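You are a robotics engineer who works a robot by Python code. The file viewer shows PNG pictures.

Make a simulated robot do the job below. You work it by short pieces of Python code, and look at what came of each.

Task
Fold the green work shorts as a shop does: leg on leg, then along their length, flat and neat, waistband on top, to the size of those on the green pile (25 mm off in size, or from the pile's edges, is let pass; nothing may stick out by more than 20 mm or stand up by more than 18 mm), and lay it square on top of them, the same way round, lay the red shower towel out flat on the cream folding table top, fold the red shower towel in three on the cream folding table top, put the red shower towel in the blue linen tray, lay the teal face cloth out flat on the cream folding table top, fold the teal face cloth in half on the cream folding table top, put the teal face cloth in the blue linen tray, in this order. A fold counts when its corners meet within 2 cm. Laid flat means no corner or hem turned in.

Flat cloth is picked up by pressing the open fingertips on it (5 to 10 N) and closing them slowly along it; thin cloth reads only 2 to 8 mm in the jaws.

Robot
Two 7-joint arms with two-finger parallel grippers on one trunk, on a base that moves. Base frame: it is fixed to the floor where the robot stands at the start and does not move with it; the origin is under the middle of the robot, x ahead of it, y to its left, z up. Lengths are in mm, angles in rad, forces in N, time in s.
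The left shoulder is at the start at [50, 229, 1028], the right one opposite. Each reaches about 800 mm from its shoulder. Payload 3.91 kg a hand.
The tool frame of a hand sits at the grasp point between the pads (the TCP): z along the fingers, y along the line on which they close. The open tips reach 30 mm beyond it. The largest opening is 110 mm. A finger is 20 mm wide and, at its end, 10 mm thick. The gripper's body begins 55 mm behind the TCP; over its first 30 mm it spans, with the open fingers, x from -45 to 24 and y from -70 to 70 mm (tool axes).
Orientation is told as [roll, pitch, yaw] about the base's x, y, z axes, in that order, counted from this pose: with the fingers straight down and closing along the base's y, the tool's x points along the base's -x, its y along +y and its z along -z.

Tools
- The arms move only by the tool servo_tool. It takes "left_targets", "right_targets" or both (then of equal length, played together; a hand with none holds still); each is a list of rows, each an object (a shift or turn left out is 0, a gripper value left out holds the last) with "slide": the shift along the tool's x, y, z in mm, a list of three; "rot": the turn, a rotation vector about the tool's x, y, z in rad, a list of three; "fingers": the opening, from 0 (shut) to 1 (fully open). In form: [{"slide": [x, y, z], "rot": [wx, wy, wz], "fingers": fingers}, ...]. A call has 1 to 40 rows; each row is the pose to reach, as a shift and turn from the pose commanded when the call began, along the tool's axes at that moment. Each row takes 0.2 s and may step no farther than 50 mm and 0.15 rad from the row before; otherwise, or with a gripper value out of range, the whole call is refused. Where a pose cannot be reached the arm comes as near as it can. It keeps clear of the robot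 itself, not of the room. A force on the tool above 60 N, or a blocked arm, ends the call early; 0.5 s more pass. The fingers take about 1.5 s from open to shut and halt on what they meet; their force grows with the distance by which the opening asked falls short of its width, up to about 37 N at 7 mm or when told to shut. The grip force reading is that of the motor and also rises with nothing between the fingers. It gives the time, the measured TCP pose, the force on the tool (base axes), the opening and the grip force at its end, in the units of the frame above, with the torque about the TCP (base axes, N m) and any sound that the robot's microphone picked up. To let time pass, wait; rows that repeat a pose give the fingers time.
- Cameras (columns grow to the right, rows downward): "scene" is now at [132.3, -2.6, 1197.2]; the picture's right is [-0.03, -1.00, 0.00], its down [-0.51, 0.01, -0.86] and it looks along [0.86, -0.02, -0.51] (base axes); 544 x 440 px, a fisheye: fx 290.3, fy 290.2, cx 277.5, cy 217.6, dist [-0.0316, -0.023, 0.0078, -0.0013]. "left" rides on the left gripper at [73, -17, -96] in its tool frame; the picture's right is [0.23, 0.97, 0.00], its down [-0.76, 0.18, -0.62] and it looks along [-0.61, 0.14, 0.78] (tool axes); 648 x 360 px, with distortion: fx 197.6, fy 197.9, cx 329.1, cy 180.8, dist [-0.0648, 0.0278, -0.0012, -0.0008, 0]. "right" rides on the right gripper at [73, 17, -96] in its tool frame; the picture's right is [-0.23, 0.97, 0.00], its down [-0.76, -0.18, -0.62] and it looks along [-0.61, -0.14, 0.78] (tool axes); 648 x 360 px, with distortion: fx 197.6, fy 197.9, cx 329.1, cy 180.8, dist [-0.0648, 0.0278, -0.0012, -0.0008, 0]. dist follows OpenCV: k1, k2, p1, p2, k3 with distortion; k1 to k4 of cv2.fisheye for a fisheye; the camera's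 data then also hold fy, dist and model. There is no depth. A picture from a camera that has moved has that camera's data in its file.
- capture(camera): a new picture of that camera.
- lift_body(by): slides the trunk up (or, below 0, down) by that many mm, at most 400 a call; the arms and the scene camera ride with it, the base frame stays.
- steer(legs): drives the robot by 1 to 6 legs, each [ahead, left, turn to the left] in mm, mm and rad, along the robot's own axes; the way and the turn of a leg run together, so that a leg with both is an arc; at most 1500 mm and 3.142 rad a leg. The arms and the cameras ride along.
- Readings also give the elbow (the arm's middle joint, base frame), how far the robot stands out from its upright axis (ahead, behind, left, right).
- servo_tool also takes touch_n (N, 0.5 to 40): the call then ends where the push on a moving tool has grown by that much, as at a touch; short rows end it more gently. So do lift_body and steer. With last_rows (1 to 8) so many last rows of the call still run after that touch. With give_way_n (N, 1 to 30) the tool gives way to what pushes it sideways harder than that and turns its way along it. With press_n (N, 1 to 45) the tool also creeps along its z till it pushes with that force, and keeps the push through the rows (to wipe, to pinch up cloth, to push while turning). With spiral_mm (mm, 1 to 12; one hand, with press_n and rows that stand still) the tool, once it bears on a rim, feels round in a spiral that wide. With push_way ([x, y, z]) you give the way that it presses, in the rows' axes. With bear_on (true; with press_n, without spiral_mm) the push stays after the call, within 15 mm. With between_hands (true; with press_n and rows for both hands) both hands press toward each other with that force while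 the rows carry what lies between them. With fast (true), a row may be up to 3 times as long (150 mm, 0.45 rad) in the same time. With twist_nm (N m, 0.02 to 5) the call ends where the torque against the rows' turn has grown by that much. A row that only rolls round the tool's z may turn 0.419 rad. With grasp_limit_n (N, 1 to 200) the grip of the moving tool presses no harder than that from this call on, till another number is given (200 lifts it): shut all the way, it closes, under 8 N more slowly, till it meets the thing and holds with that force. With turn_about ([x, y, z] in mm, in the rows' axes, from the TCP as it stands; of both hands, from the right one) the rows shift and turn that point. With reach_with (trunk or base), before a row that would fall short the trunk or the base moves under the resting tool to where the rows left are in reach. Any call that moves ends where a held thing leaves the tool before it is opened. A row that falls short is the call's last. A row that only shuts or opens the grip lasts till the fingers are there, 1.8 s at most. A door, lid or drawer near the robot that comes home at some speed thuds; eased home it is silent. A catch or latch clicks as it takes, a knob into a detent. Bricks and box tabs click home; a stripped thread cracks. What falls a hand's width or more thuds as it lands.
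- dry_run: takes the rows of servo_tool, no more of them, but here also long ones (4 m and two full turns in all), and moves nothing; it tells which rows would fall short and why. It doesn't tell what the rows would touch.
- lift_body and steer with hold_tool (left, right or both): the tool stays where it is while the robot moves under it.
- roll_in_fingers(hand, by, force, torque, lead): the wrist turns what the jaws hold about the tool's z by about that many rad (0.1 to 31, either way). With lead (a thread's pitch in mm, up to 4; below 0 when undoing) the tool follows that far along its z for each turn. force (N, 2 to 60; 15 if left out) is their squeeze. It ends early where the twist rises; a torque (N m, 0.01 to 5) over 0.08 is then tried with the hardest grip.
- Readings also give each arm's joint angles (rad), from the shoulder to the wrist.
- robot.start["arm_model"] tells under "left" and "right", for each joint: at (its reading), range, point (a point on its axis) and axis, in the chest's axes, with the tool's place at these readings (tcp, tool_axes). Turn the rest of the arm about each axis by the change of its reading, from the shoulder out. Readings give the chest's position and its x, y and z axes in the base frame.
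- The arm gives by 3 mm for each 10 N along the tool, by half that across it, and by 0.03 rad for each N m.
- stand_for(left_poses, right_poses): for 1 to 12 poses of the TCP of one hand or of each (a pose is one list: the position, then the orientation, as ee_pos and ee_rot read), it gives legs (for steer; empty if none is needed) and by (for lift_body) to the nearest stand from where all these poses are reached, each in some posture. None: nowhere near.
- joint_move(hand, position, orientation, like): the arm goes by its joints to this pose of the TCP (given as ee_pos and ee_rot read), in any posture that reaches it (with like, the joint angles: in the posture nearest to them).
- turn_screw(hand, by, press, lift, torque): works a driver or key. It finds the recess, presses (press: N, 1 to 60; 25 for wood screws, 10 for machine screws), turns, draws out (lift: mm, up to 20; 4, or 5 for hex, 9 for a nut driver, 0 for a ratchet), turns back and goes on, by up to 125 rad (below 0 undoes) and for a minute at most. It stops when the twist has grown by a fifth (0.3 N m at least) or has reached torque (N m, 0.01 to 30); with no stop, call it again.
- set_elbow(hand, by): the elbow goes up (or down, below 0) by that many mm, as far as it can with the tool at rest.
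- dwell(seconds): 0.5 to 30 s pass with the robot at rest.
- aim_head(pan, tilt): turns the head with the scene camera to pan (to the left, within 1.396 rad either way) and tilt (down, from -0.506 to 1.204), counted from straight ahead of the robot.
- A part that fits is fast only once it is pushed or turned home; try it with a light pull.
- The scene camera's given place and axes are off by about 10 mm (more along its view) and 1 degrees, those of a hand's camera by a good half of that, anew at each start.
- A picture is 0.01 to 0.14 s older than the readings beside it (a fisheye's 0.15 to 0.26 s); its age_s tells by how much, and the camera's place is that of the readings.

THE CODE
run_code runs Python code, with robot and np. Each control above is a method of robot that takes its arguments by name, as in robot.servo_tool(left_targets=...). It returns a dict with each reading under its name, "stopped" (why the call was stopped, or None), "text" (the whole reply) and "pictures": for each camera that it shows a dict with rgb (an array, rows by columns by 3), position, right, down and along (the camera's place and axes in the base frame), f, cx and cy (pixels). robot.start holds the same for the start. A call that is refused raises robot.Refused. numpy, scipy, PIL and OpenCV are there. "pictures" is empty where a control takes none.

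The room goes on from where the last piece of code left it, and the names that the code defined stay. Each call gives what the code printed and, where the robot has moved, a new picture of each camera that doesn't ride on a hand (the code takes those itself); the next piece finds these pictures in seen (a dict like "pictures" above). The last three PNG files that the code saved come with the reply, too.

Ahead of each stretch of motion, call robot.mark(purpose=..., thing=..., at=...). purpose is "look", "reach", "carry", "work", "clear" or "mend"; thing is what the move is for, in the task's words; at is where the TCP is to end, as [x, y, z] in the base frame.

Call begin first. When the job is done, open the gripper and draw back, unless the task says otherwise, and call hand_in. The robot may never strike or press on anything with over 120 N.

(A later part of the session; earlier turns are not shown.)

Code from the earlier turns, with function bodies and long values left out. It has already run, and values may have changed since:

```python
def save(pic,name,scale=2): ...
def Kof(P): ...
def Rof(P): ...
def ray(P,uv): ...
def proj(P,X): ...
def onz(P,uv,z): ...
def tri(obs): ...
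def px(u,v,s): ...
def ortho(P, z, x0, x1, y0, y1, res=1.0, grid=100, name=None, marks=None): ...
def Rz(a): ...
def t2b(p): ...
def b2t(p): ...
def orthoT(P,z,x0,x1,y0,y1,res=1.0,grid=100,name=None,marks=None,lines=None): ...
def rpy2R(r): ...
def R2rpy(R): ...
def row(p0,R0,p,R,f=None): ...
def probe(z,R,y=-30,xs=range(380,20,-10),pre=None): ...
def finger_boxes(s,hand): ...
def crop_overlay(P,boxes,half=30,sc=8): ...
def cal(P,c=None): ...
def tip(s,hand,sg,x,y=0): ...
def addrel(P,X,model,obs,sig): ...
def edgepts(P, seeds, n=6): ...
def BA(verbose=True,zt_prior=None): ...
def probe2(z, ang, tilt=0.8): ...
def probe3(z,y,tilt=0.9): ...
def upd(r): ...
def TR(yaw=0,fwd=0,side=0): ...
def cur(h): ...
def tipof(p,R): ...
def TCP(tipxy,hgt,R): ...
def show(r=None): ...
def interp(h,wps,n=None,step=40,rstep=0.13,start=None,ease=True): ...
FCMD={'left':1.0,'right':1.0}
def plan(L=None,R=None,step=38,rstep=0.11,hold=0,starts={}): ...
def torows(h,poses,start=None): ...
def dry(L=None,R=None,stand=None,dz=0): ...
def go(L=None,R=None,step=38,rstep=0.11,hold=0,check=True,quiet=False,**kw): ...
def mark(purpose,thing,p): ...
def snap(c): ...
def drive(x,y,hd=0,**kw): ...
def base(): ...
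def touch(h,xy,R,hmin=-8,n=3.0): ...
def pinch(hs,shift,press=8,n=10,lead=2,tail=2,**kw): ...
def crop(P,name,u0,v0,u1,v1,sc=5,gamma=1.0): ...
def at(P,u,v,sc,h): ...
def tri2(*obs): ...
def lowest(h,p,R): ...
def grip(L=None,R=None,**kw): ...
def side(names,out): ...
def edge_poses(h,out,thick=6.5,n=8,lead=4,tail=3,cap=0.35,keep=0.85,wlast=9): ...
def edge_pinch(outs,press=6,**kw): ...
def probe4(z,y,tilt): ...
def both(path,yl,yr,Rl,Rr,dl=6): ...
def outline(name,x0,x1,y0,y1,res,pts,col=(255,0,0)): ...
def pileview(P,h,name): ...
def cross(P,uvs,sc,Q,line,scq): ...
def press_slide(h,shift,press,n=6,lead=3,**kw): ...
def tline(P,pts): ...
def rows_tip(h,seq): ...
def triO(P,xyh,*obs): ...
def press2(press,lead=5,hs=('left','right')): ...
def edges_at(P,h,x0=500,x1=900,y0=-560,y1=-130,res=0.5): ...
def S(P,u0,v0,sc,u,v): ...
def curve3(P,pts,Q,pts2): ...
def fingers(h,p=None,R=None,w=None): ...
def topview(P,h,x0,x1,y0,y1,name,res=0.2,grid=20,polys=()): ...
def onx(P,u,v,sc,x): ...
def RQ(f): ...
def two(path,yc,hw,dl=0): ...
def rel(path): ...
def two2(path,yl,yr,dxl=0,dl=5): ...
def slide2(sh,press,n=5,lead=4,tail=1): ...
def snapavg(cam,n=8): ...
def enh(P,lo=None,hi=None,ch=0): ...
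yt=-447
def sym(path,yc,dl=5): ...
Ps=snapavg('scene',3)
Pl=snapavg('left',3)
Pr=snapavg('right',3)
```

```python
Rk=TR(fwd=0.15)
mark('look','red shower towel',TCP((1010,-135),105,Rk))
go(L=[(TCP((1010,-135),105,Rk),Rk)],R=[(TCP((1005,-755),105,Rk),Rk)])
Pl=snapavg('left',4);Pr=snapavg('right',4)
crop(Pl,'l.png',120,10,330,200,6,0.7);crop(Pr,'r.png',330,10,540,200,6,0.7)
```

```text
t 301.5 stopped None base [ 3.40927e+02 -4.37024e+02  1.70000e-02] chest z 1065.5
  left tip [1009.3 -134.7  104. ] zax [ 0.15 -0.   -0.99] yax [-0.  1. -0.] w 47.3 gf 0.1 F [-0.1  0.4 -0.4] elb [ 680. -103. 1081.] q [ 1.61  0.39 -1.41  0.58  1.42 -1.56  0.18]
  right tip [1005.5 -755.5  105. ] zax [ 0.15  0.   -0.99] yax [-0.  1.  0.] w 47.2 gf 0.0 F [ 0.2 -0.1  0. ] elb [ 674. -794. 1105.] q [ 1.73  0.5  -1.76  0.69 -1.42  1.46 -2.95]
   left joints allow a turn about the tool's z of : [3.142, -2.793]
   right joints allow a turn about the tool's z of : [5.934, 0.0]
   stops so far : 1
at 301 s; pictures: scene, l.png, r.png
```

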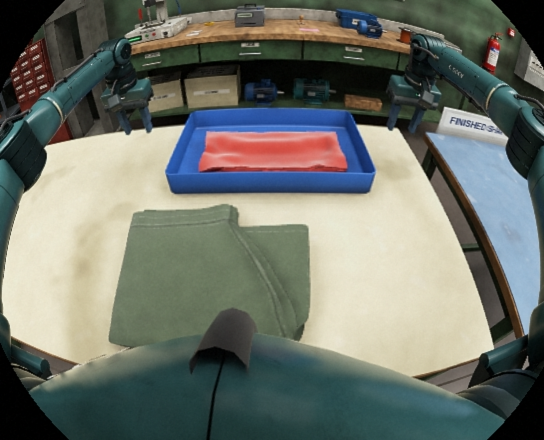

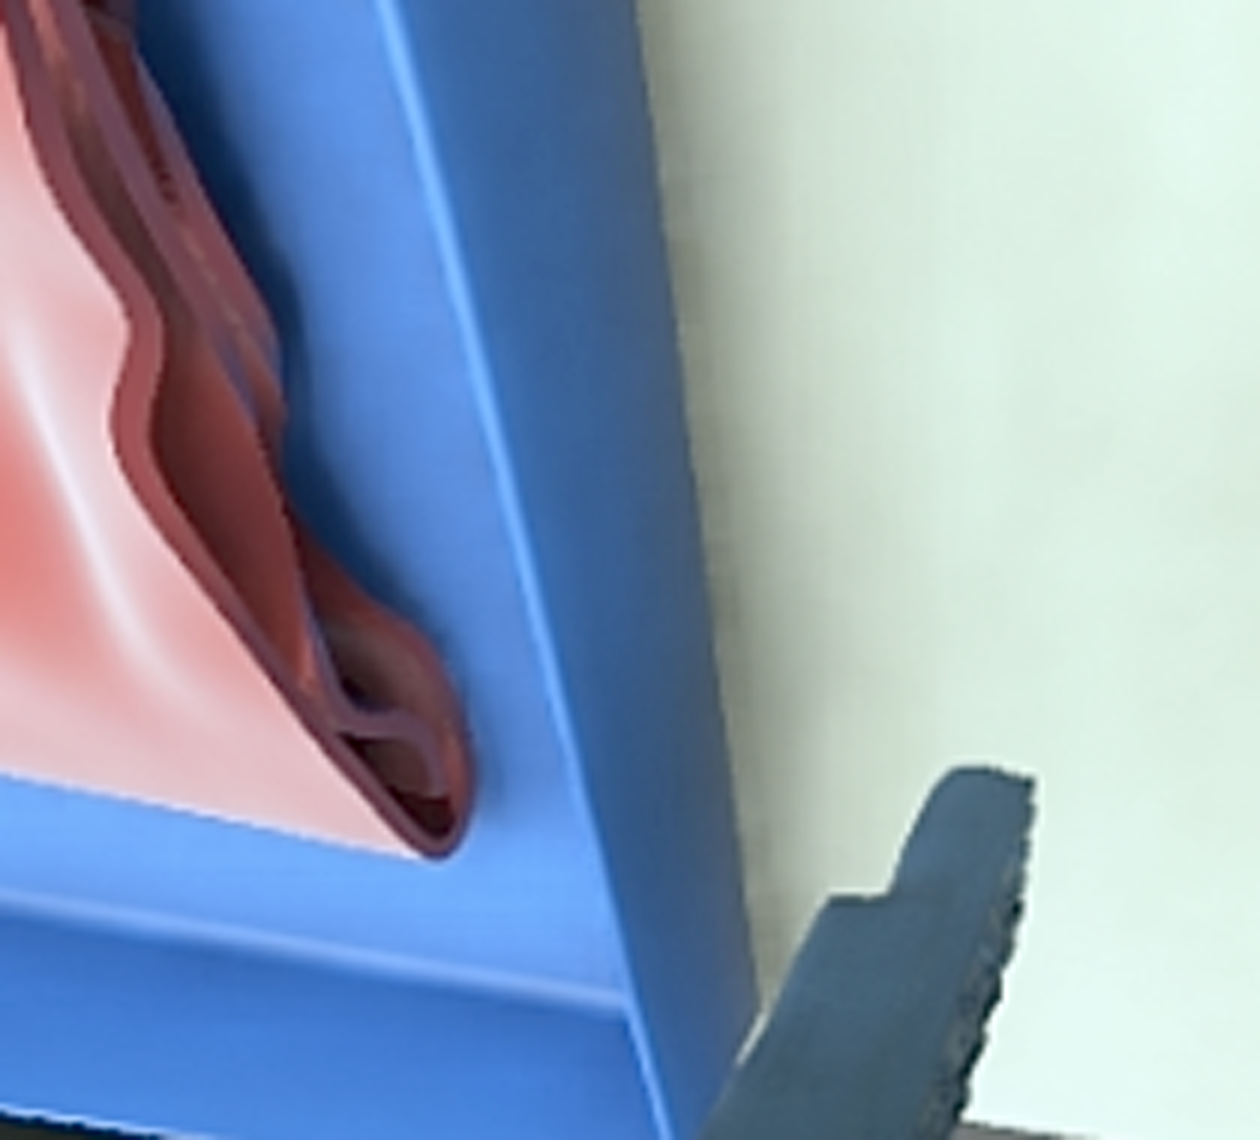

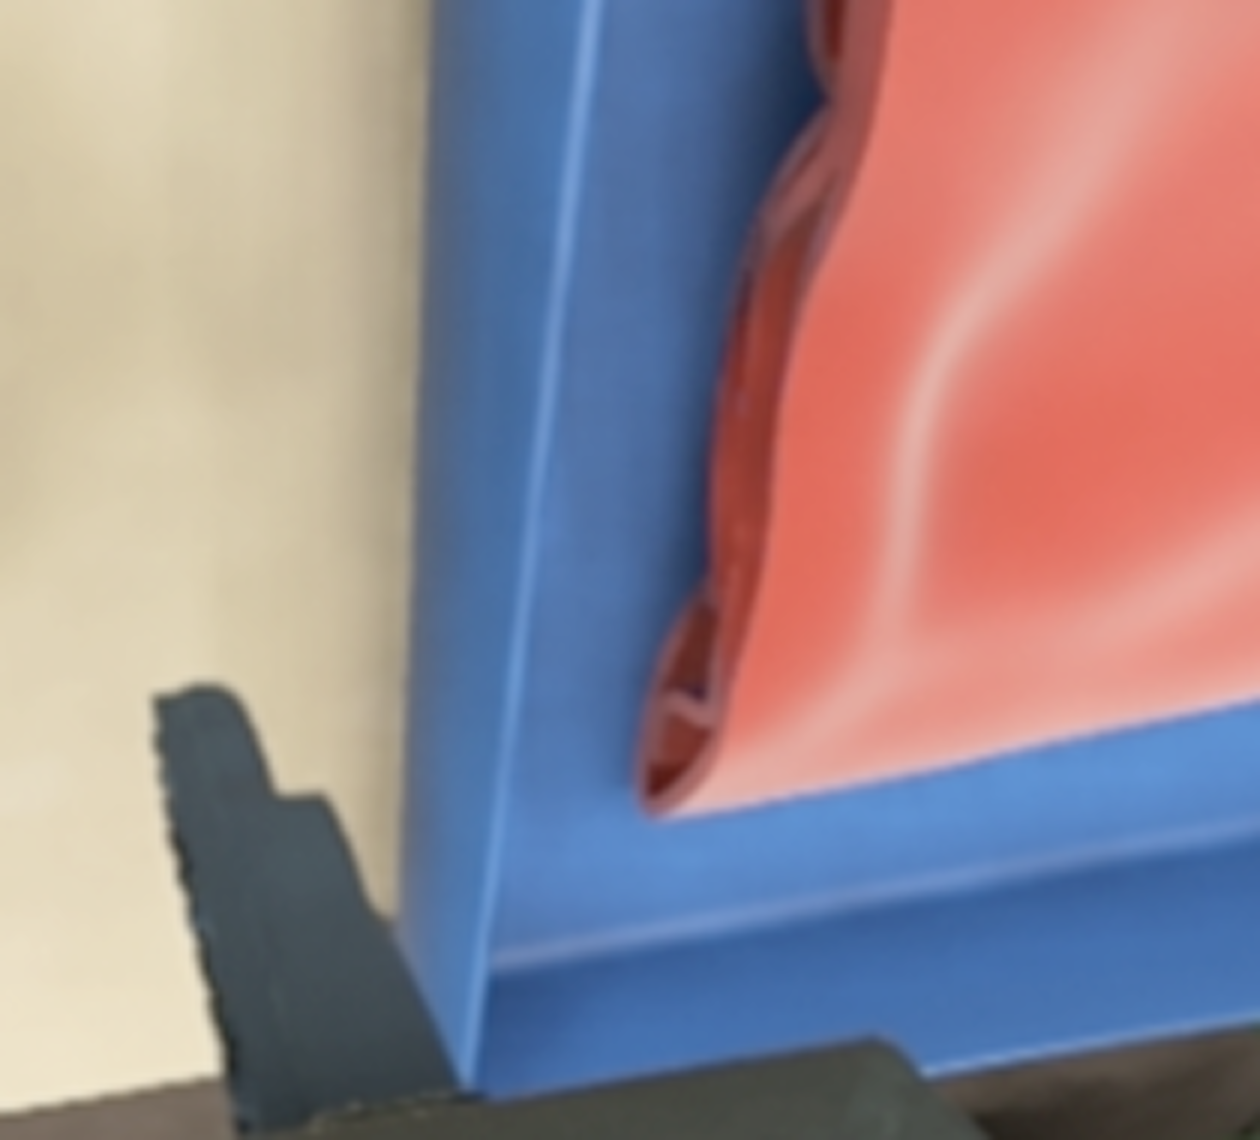

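```python
crop(Pl,'l.png',90,0,230,165,7,0.6);crop(Pr,'r.png',410,0,550,160,7,0.6)
topview(Pl,18,900,1130,-340,-230,'a.png',res=0.25,grid=20);topview(Pr,16,900,1130,-670,-560,'b.png',res=0.25,grid=20);side(['a.png','b.png'],'s.png')
```

```text
at 301 s; pictures: l.png, r.png, s.png
```

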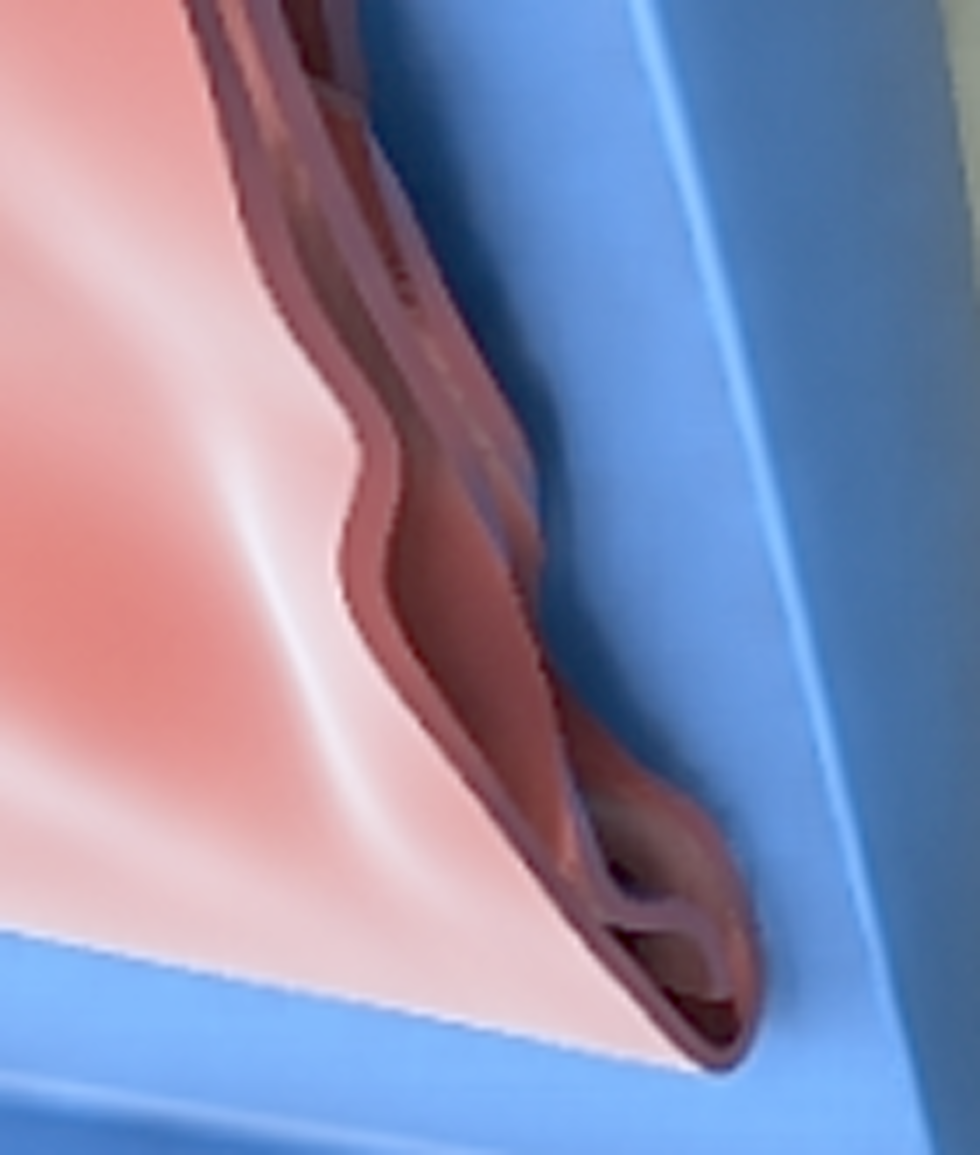

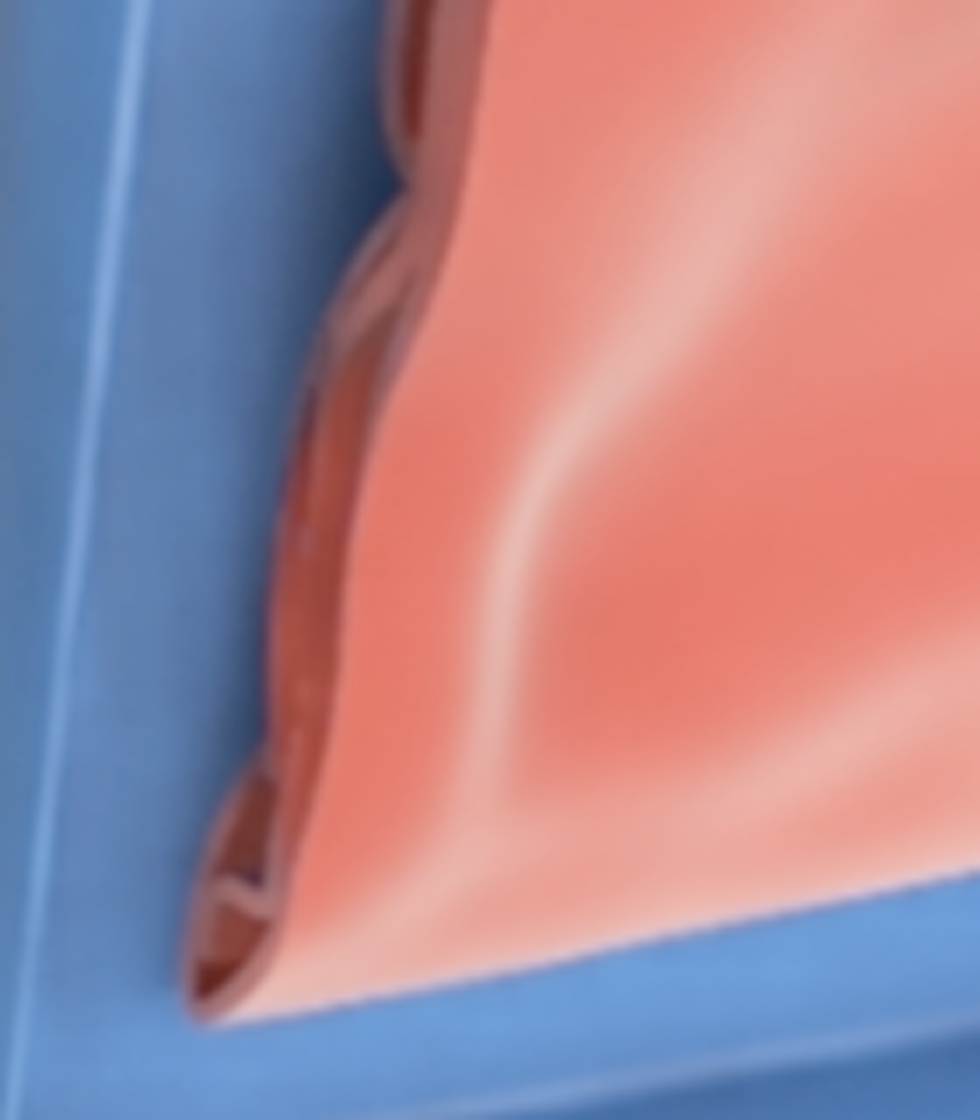

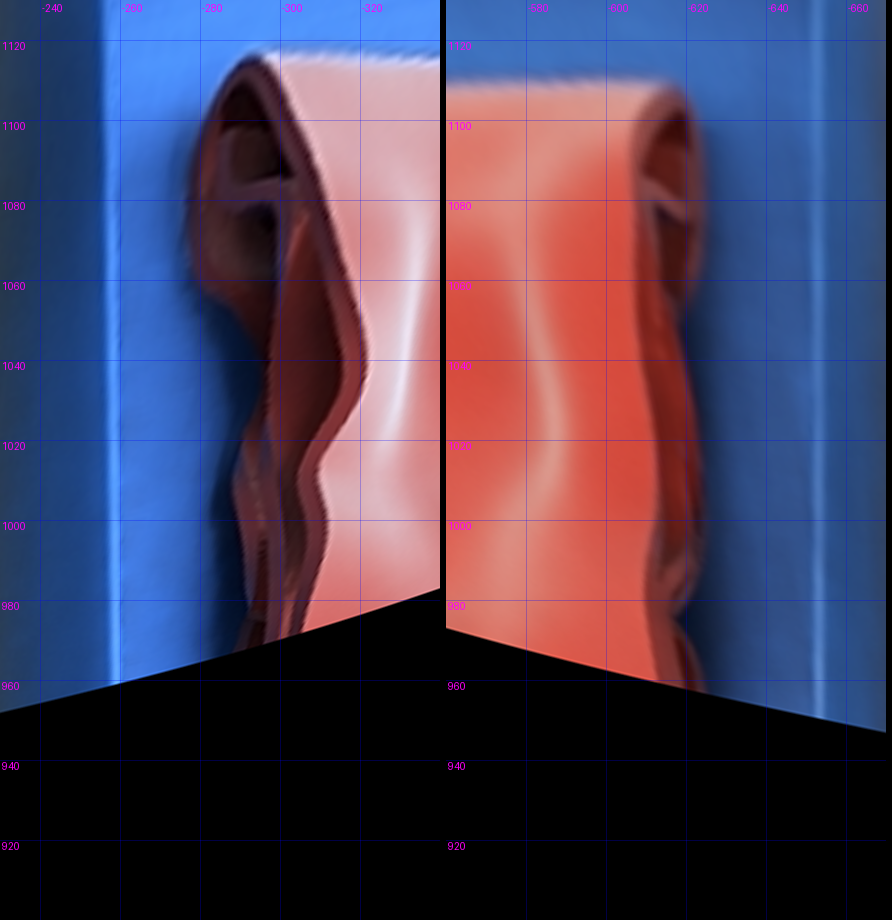

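```python
Rn=RQ(0.14)
print(dry(L=[(TCP((950,-362),50,Rn),Rn),(TCP((1135,-362),205,RQ(1.1)),RQ(1.1)),(TCP((958,-362),28,RQ(.28)),RQ(.28))],R=[(TCP((950,-545),50,Rn),Rn),(TCP((1135,-545),200,RQ(1.1)),RQ(1.1)),(TCP((958,-545),24,RQ(.28)),RQ(.28))]))
mark('mend','red shower towel',TCP((950,-362),45,Rn))
go(L=[(TCP((960,-335),105,Rn),TR(yaw=-1.4,fwd=0.14),0.38),(TCP((951,-362),50,Rn),Rn,0.38)],R=[(TCP((960,-570),102,Rn),TR(yaw=-1.4,fwd=0.14),0.38),(TCP((951,-545),45,Rn),Rn,0.38)],rstep=0.13)
Ps=snap('scene');Pl=snap('left');Pr=snap('right')
topview(Pl,24,880,1040,-420,-260,'a.png',res=0.25,polys=fingers('left'));topview(Pr,20,880,1040,-640,-480,'b.png',res=0.25,polys=fingers('right'));side(['a.png','b.png'],'s.png');save(Pl,'l.png',2);save(Pr,'r.png',2)
```

```text
every row is in reach
t 305.3 stopped None base [ 3.41019e+02 -4.36985e+02  1.70000e-02] chest z 1066.9
  left tip [ 951.4 -362.6   49.8] zax [ 0.14  0.   -0.99] yax [ 0.99 -0.    0.14] w 41.3 gf 0.1 F [-0.4  0.3 -0.9] elb [ 695. -165. 1057.] q [ 1.53  0.19 -1.51  0.99  1.41 -1.5  -0.78]
  right tip [ 951.9 -545.1   45.2] zax [ 0.14 -0.   -0.99] yax [ 0.99 -0.    0.14] w 41.2 gf 0.0 F [-0.2  0.1 -0.1] elb [ 695. -737. 1103.] q [ 1.71  0.31 -1.86  1.1  -1.44  1.31 -0.78]
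   left joints allow a turn about the tool's z of : [2.094, -3.84]
   right joints allow a turn about the tool's z of : [3.84, -2.094]
   stops so far : 1
at 305 s; pictures: scene, s.png, l.png, r.png
```

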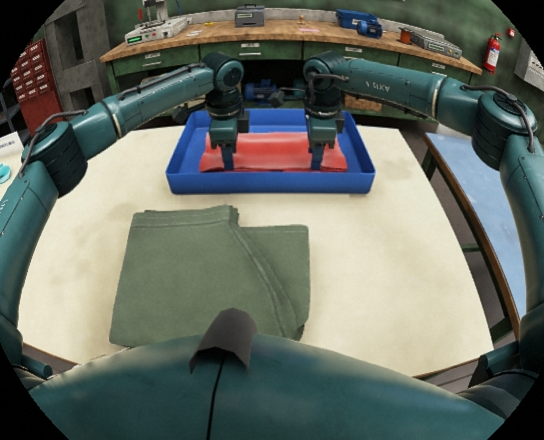

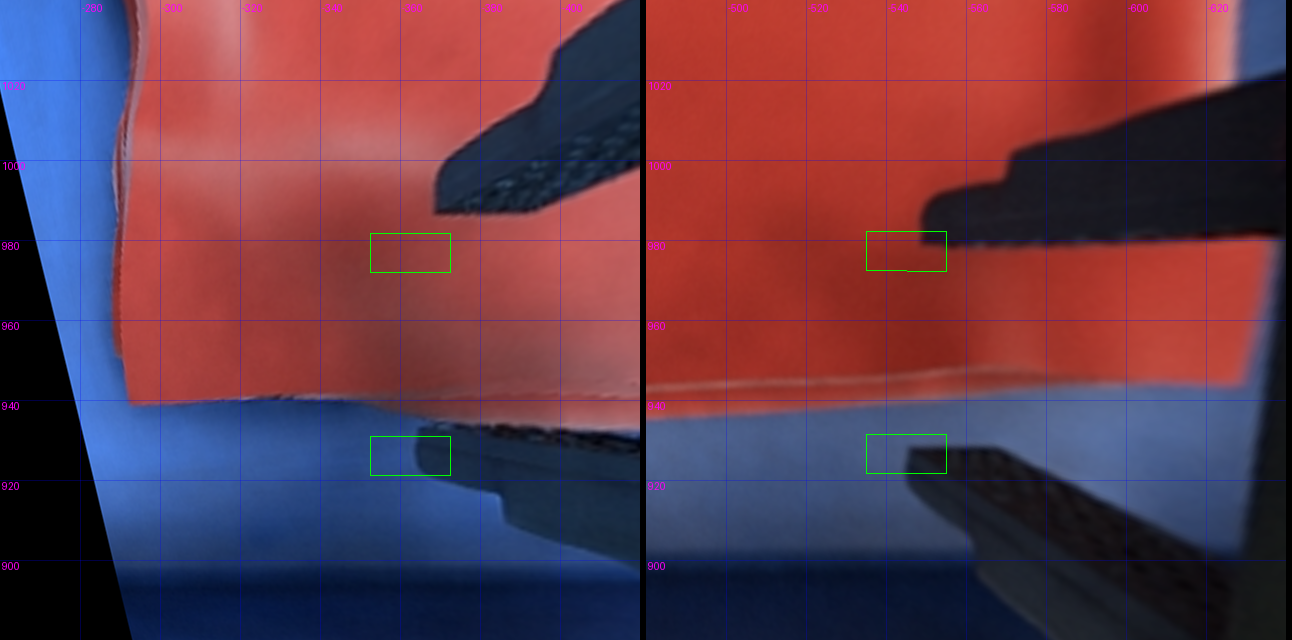

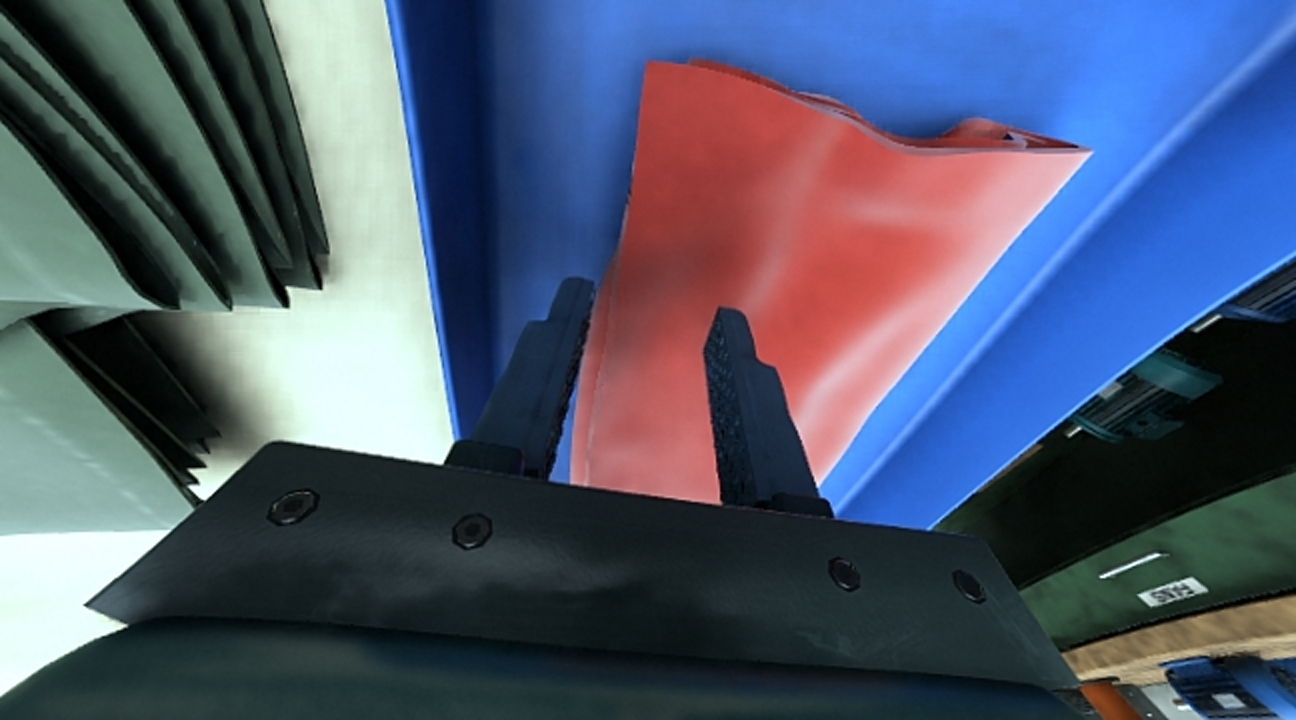

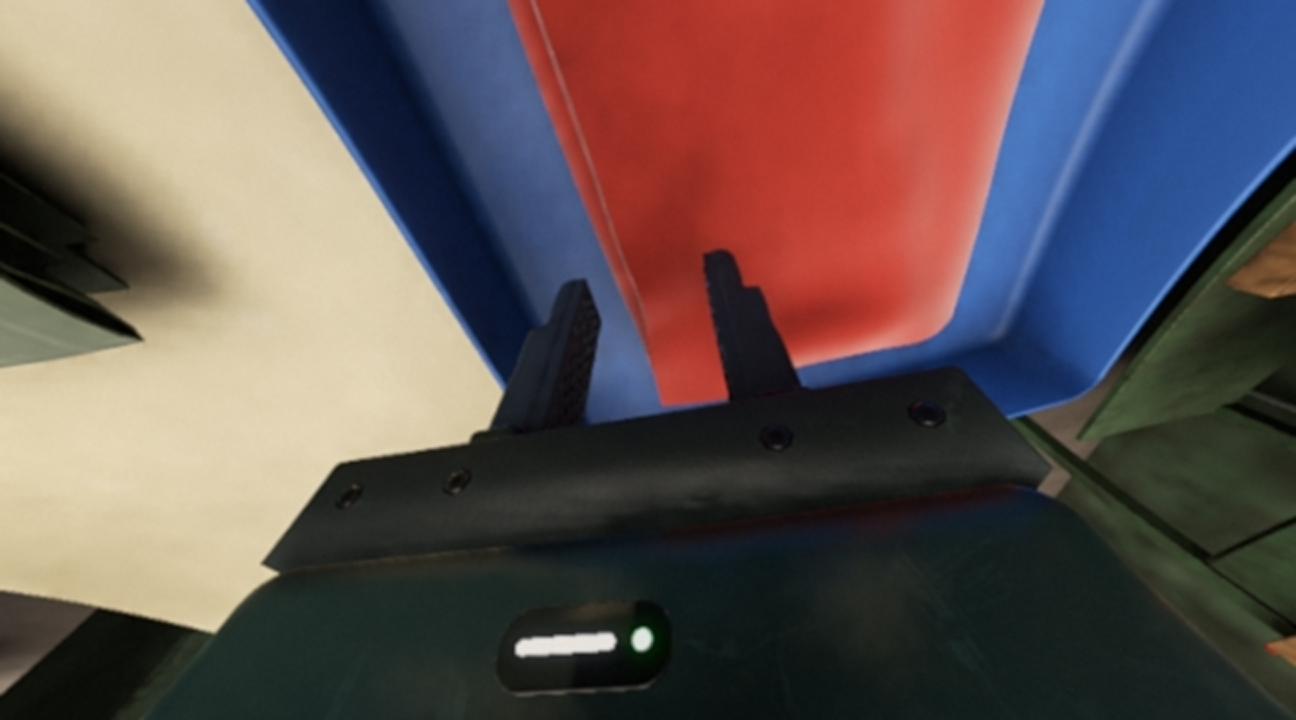

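```python
go(L=[(TCP((950,-367),26,Rn),Rn)],R=[(TCP((954,-545),21,Rn),Rn)],step=14,quiet=True)
edge_pinch({'left':(-1,0),'right':(-1,0)},press=8,thick=7.5,lead=6,cap=0.3,wlast=14,n=8)
Pl=snap('left');Pr=snap('right')
crop(Pl,'l.png',220,10,560,255,3,0.8);crop(Pr,'r.png',200,10,540,255,3,0.8)
```

```text
t 310.3 stopped None base [ 3.39918e+02 -4.36688e+02  1.70000e-02] chest z 1064.6
  left tip [ 967.8 -368.4   20.4] zax [ 0.31 -0.01 -0.95] yax [0.95 0.   0.31] w 7.4 gf 25.8 F [ 2.4 -0.3  9.9] elb [ 692. -151. 1043.] q [ 1.5   0.23 -1.59  1.12  1.28 -1.31 -0.66]
  right tip [ 970.8 -542.    15.2] zax [ 0.31  0.01 -0.95] yax [0.95 0.   0.31] w 7.6 gf 31.7 F [ 1.9  3.2 10.1] elb [ 693. -748. 1089.] q [ 1.67  0.35 -1.91  1.2  -1.61  1.11 -0.66]
   left_mean force : [1.81, -1.4, 11.07]
   right_mean force : [1.33, 2.44, 11.19]
   left joints allow a turn about the tool's z of : [2.269, -4.363]
   right joints allow a turn about the tool's z of : [3.665, -2.269]
   stops so far : 1
at 310 s; pictures: scene, l.png, r.png
```

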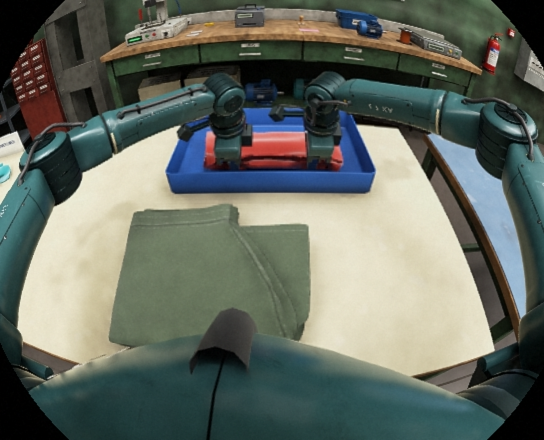

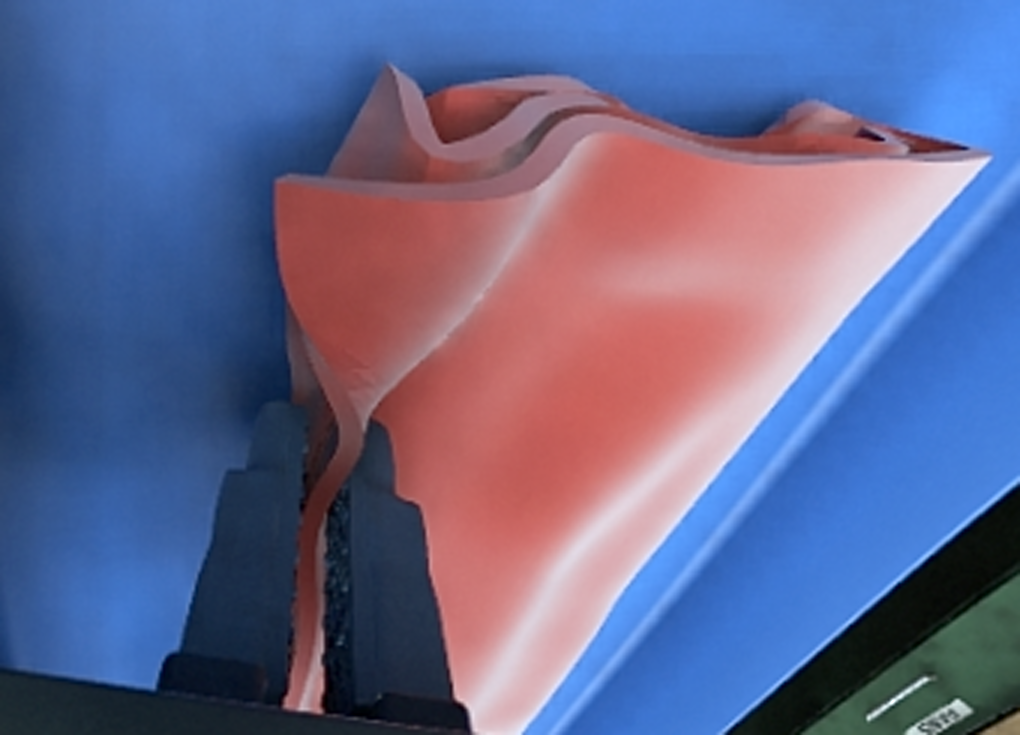

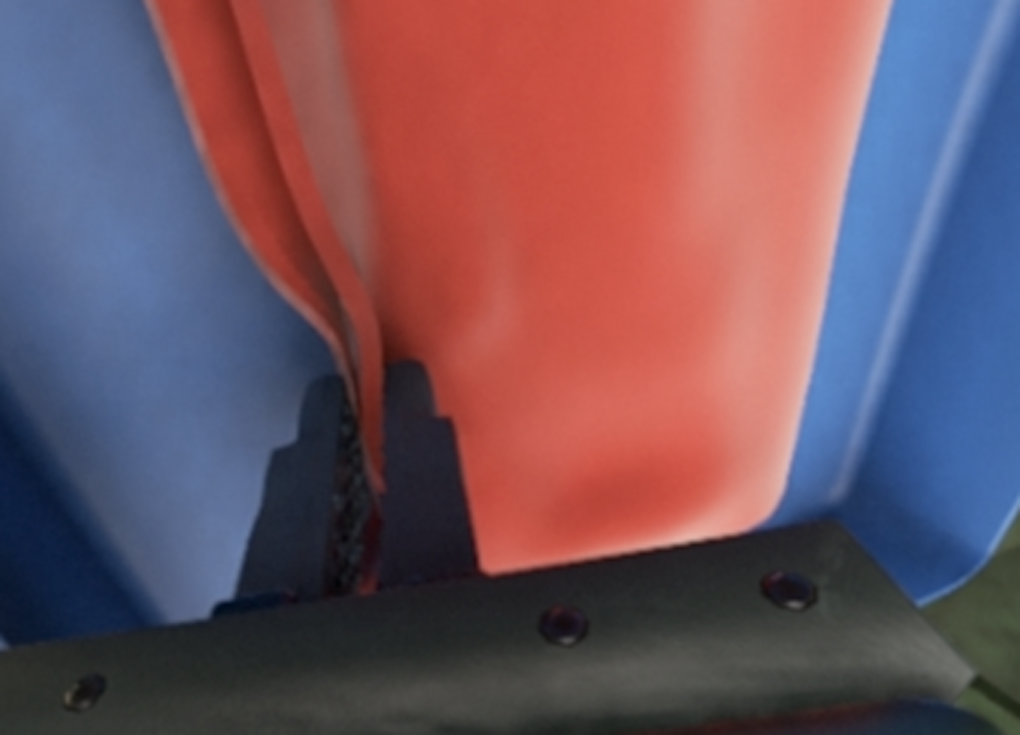

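```python
mark('mend','red shower towel',TCP((1128,-363),205,RQ(1.05)))
go(**two2([(978,75,0.4),(1035,155,0.7),(1128,200,1.05)],-363,-538),step=24)
Ps=snapavg('scene',2);Pl=snap('left');Pr=snap('right')
crop(Ps,'s.png',155,40,385,200,6,1.0);save(Pl,'l.png',2);save(Pr,'r.png',2)
```

```text
t 313.3 stopped None base [ 3.41126e+02 -4.36723e+02  1.70000e-02] chest z 1065.4
  left tip [1129.1 -362.4  195.9] zax [ 0.86  0.01 -0.51] yax [ 0.51 -0.01  0.86] w 7.1 gf 25.0 F [-0.3  0.3 -1.2] elb [ 697. -188. 1092.] q [ 1.66  0.11 -1.62  0.82  0.86 -0.88 -0.59]
  right tip [1129.1 -539.5  190.6] zax [ 0.86 -0.01 -0.51] yax [0.51 0.01 0.86] w 6.5 gf 28.2 F [ 0.3  0.  -0.2] elb [ 696. -711. 1126.] q [ 1.79  0.22 -1.92  0.95 -2.12  0.77 -0.45]
   left joints allow a turn about the tool's z of : [2.618, -4.363]
   right joints allow a turn about the tool's z of : [3.84, -2.618]
   stops so far : 1
at 314 s; pictures: scene, s.png, l.png, r.png
```

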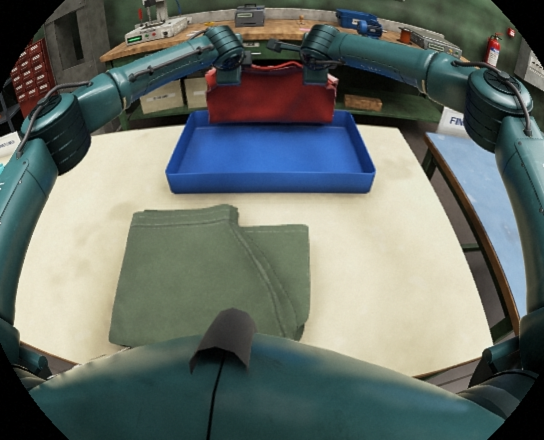

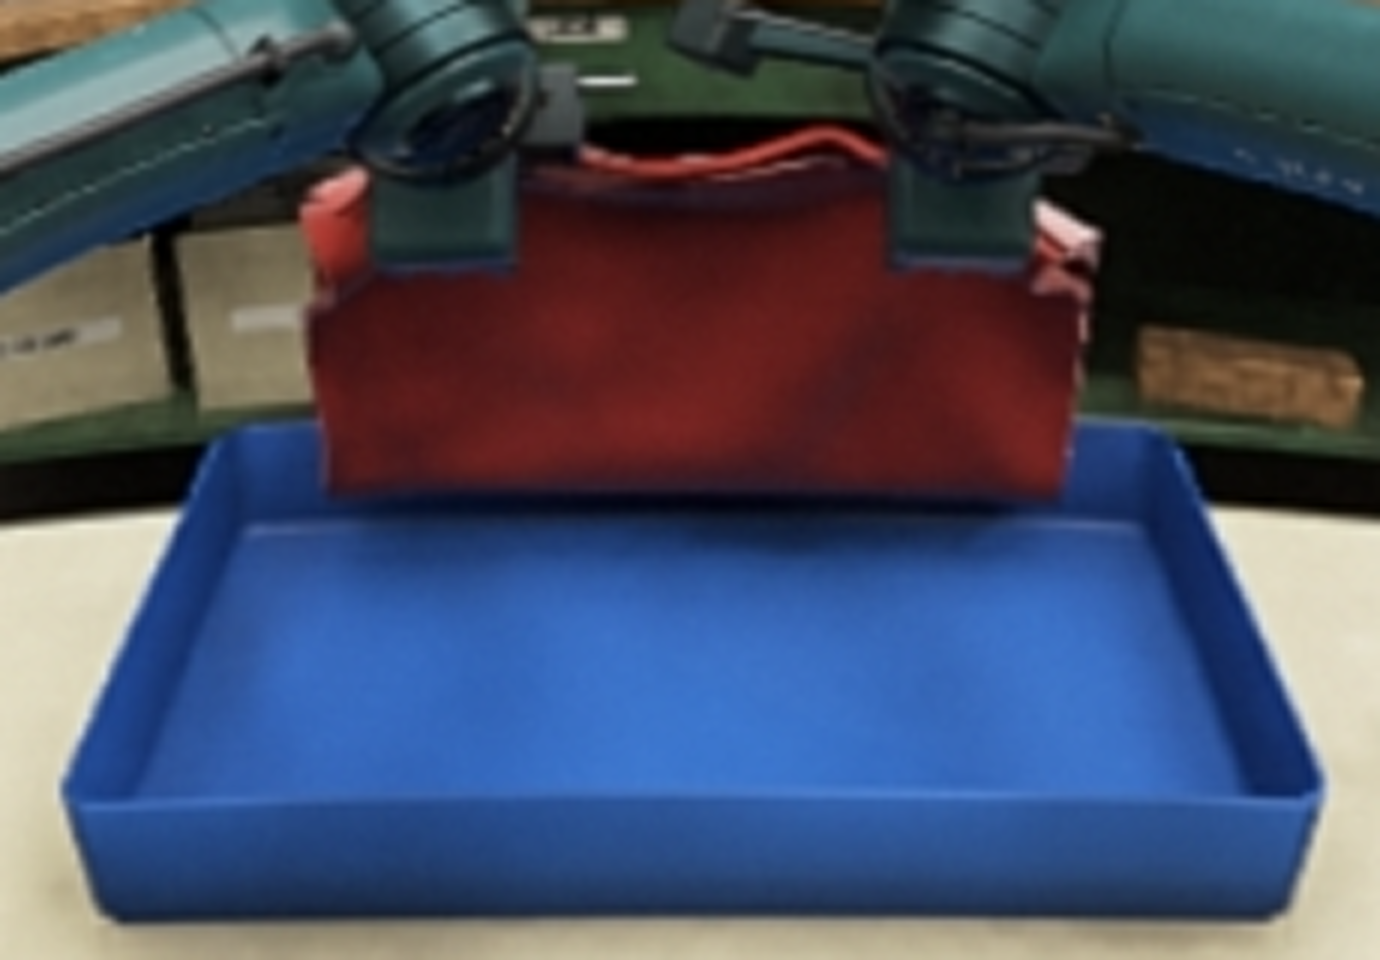

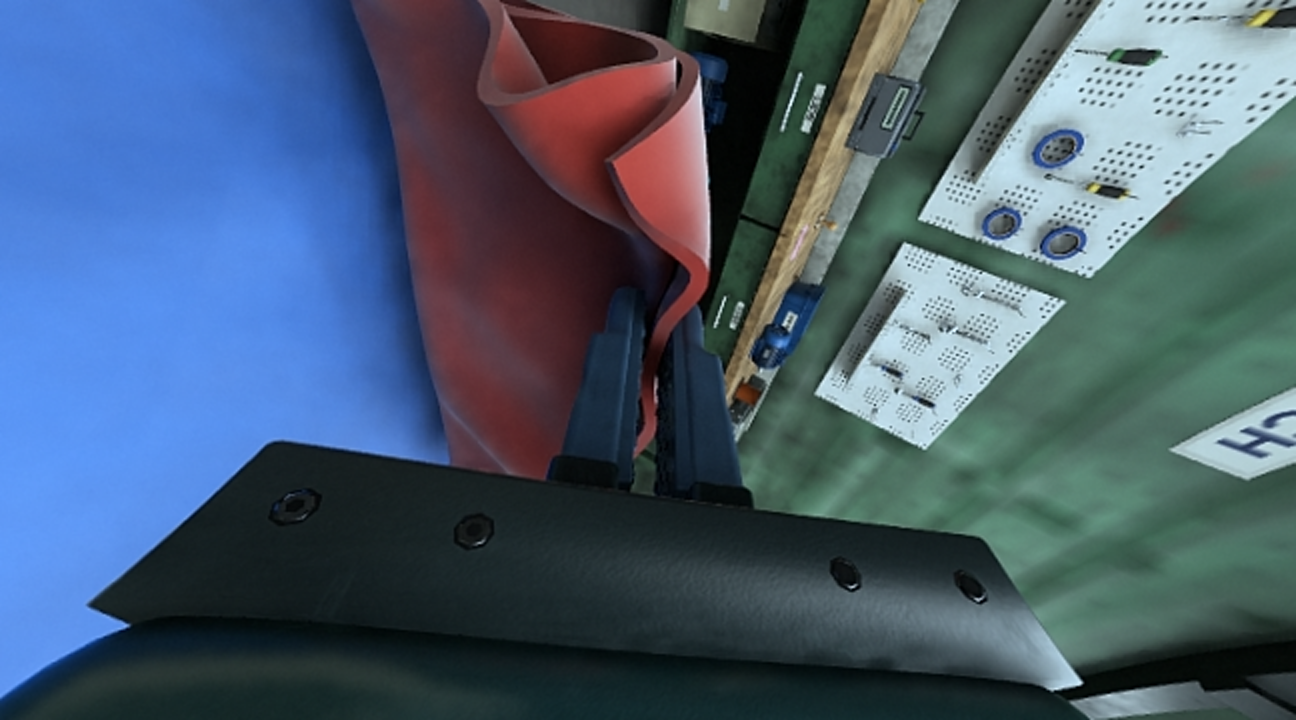

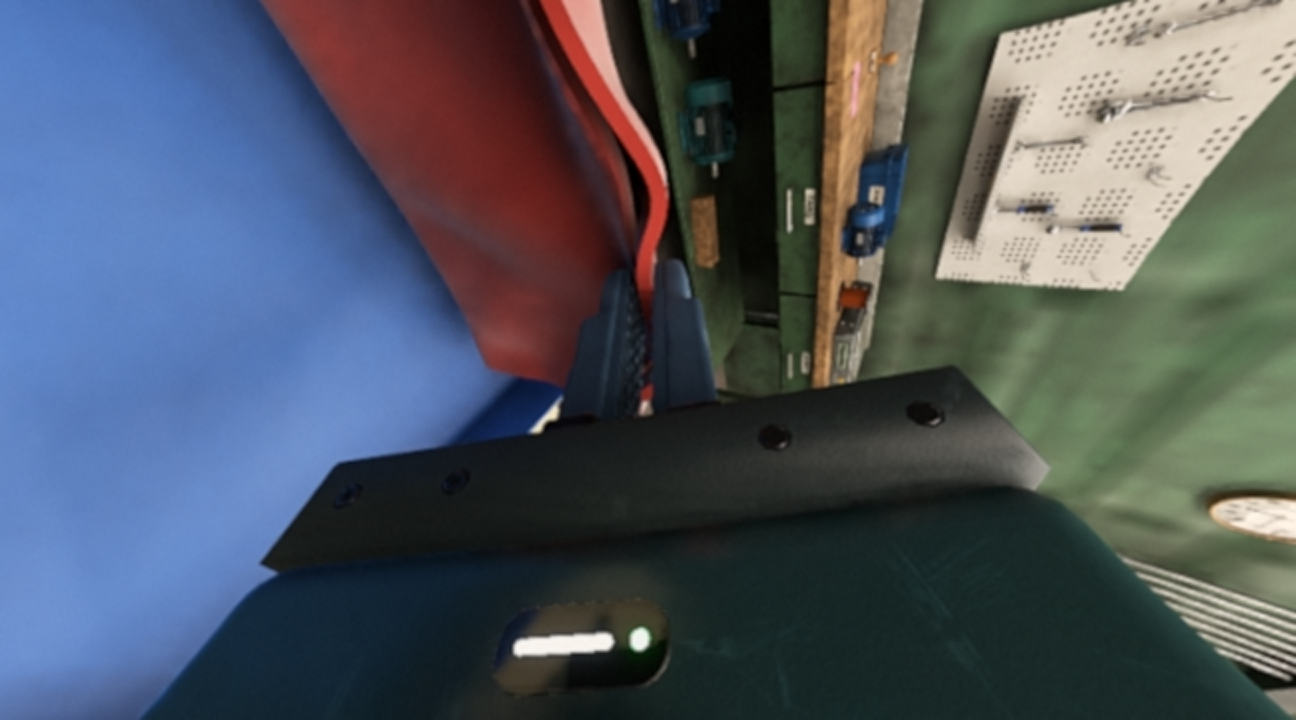

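```python
mark('mend','red shower towel',TCP((972,-363),65,RQ(0.15)))
go(**two2([(1118,174,0.95),(1058,148,0.65),(1005,103,0.35),(972,60,0.12)],-363,-538),step=20)
Ps=snapavg('scene',2);Pl=snap('left');Pr=snap('right')
crop(Ps,'s.png',155,70,385,200,6,1.0);save(Pl,'l.png',2);save(Pr,'r.png',2)
```

```text
t 317.0 stopped None base [ 3.41087e+02 -4.36631e+02  1.70000e-02] chest z 1064.9
  left tip [ 973.5 -363.4   64.8] zax [ 0.13 -0.   -0.99] yax [0.99 0.   0.13] w 7.1 gf 24.8 F [-0.1  0.6 -0.6] elb [ 699. -193. 1062.] q [ 1.55  0.09 -1.46  0.78  1.4  -1.54 -0.9 ]
  right tip [ 972.1 -537.1   59.1] zax [ 0.12 -0.   -0.99] yax [ 0.99 -0.    0.12] w 6.4 gf 27.4 F [ 0.6  0.  -0.4] elb [ 701. -709. 1096.] q [ 1.69  0.22 -1.8   0.9  -1.43  1.39 -0.88]
   left joints allow a turn about the tool's z of : [2.094, -3.84]
   right joints allow a turn about the tool's z of : [3.84, -2.094]
   stops so far : 1
at 317 s; pictures: scene, s.png, l.png, r.png
```

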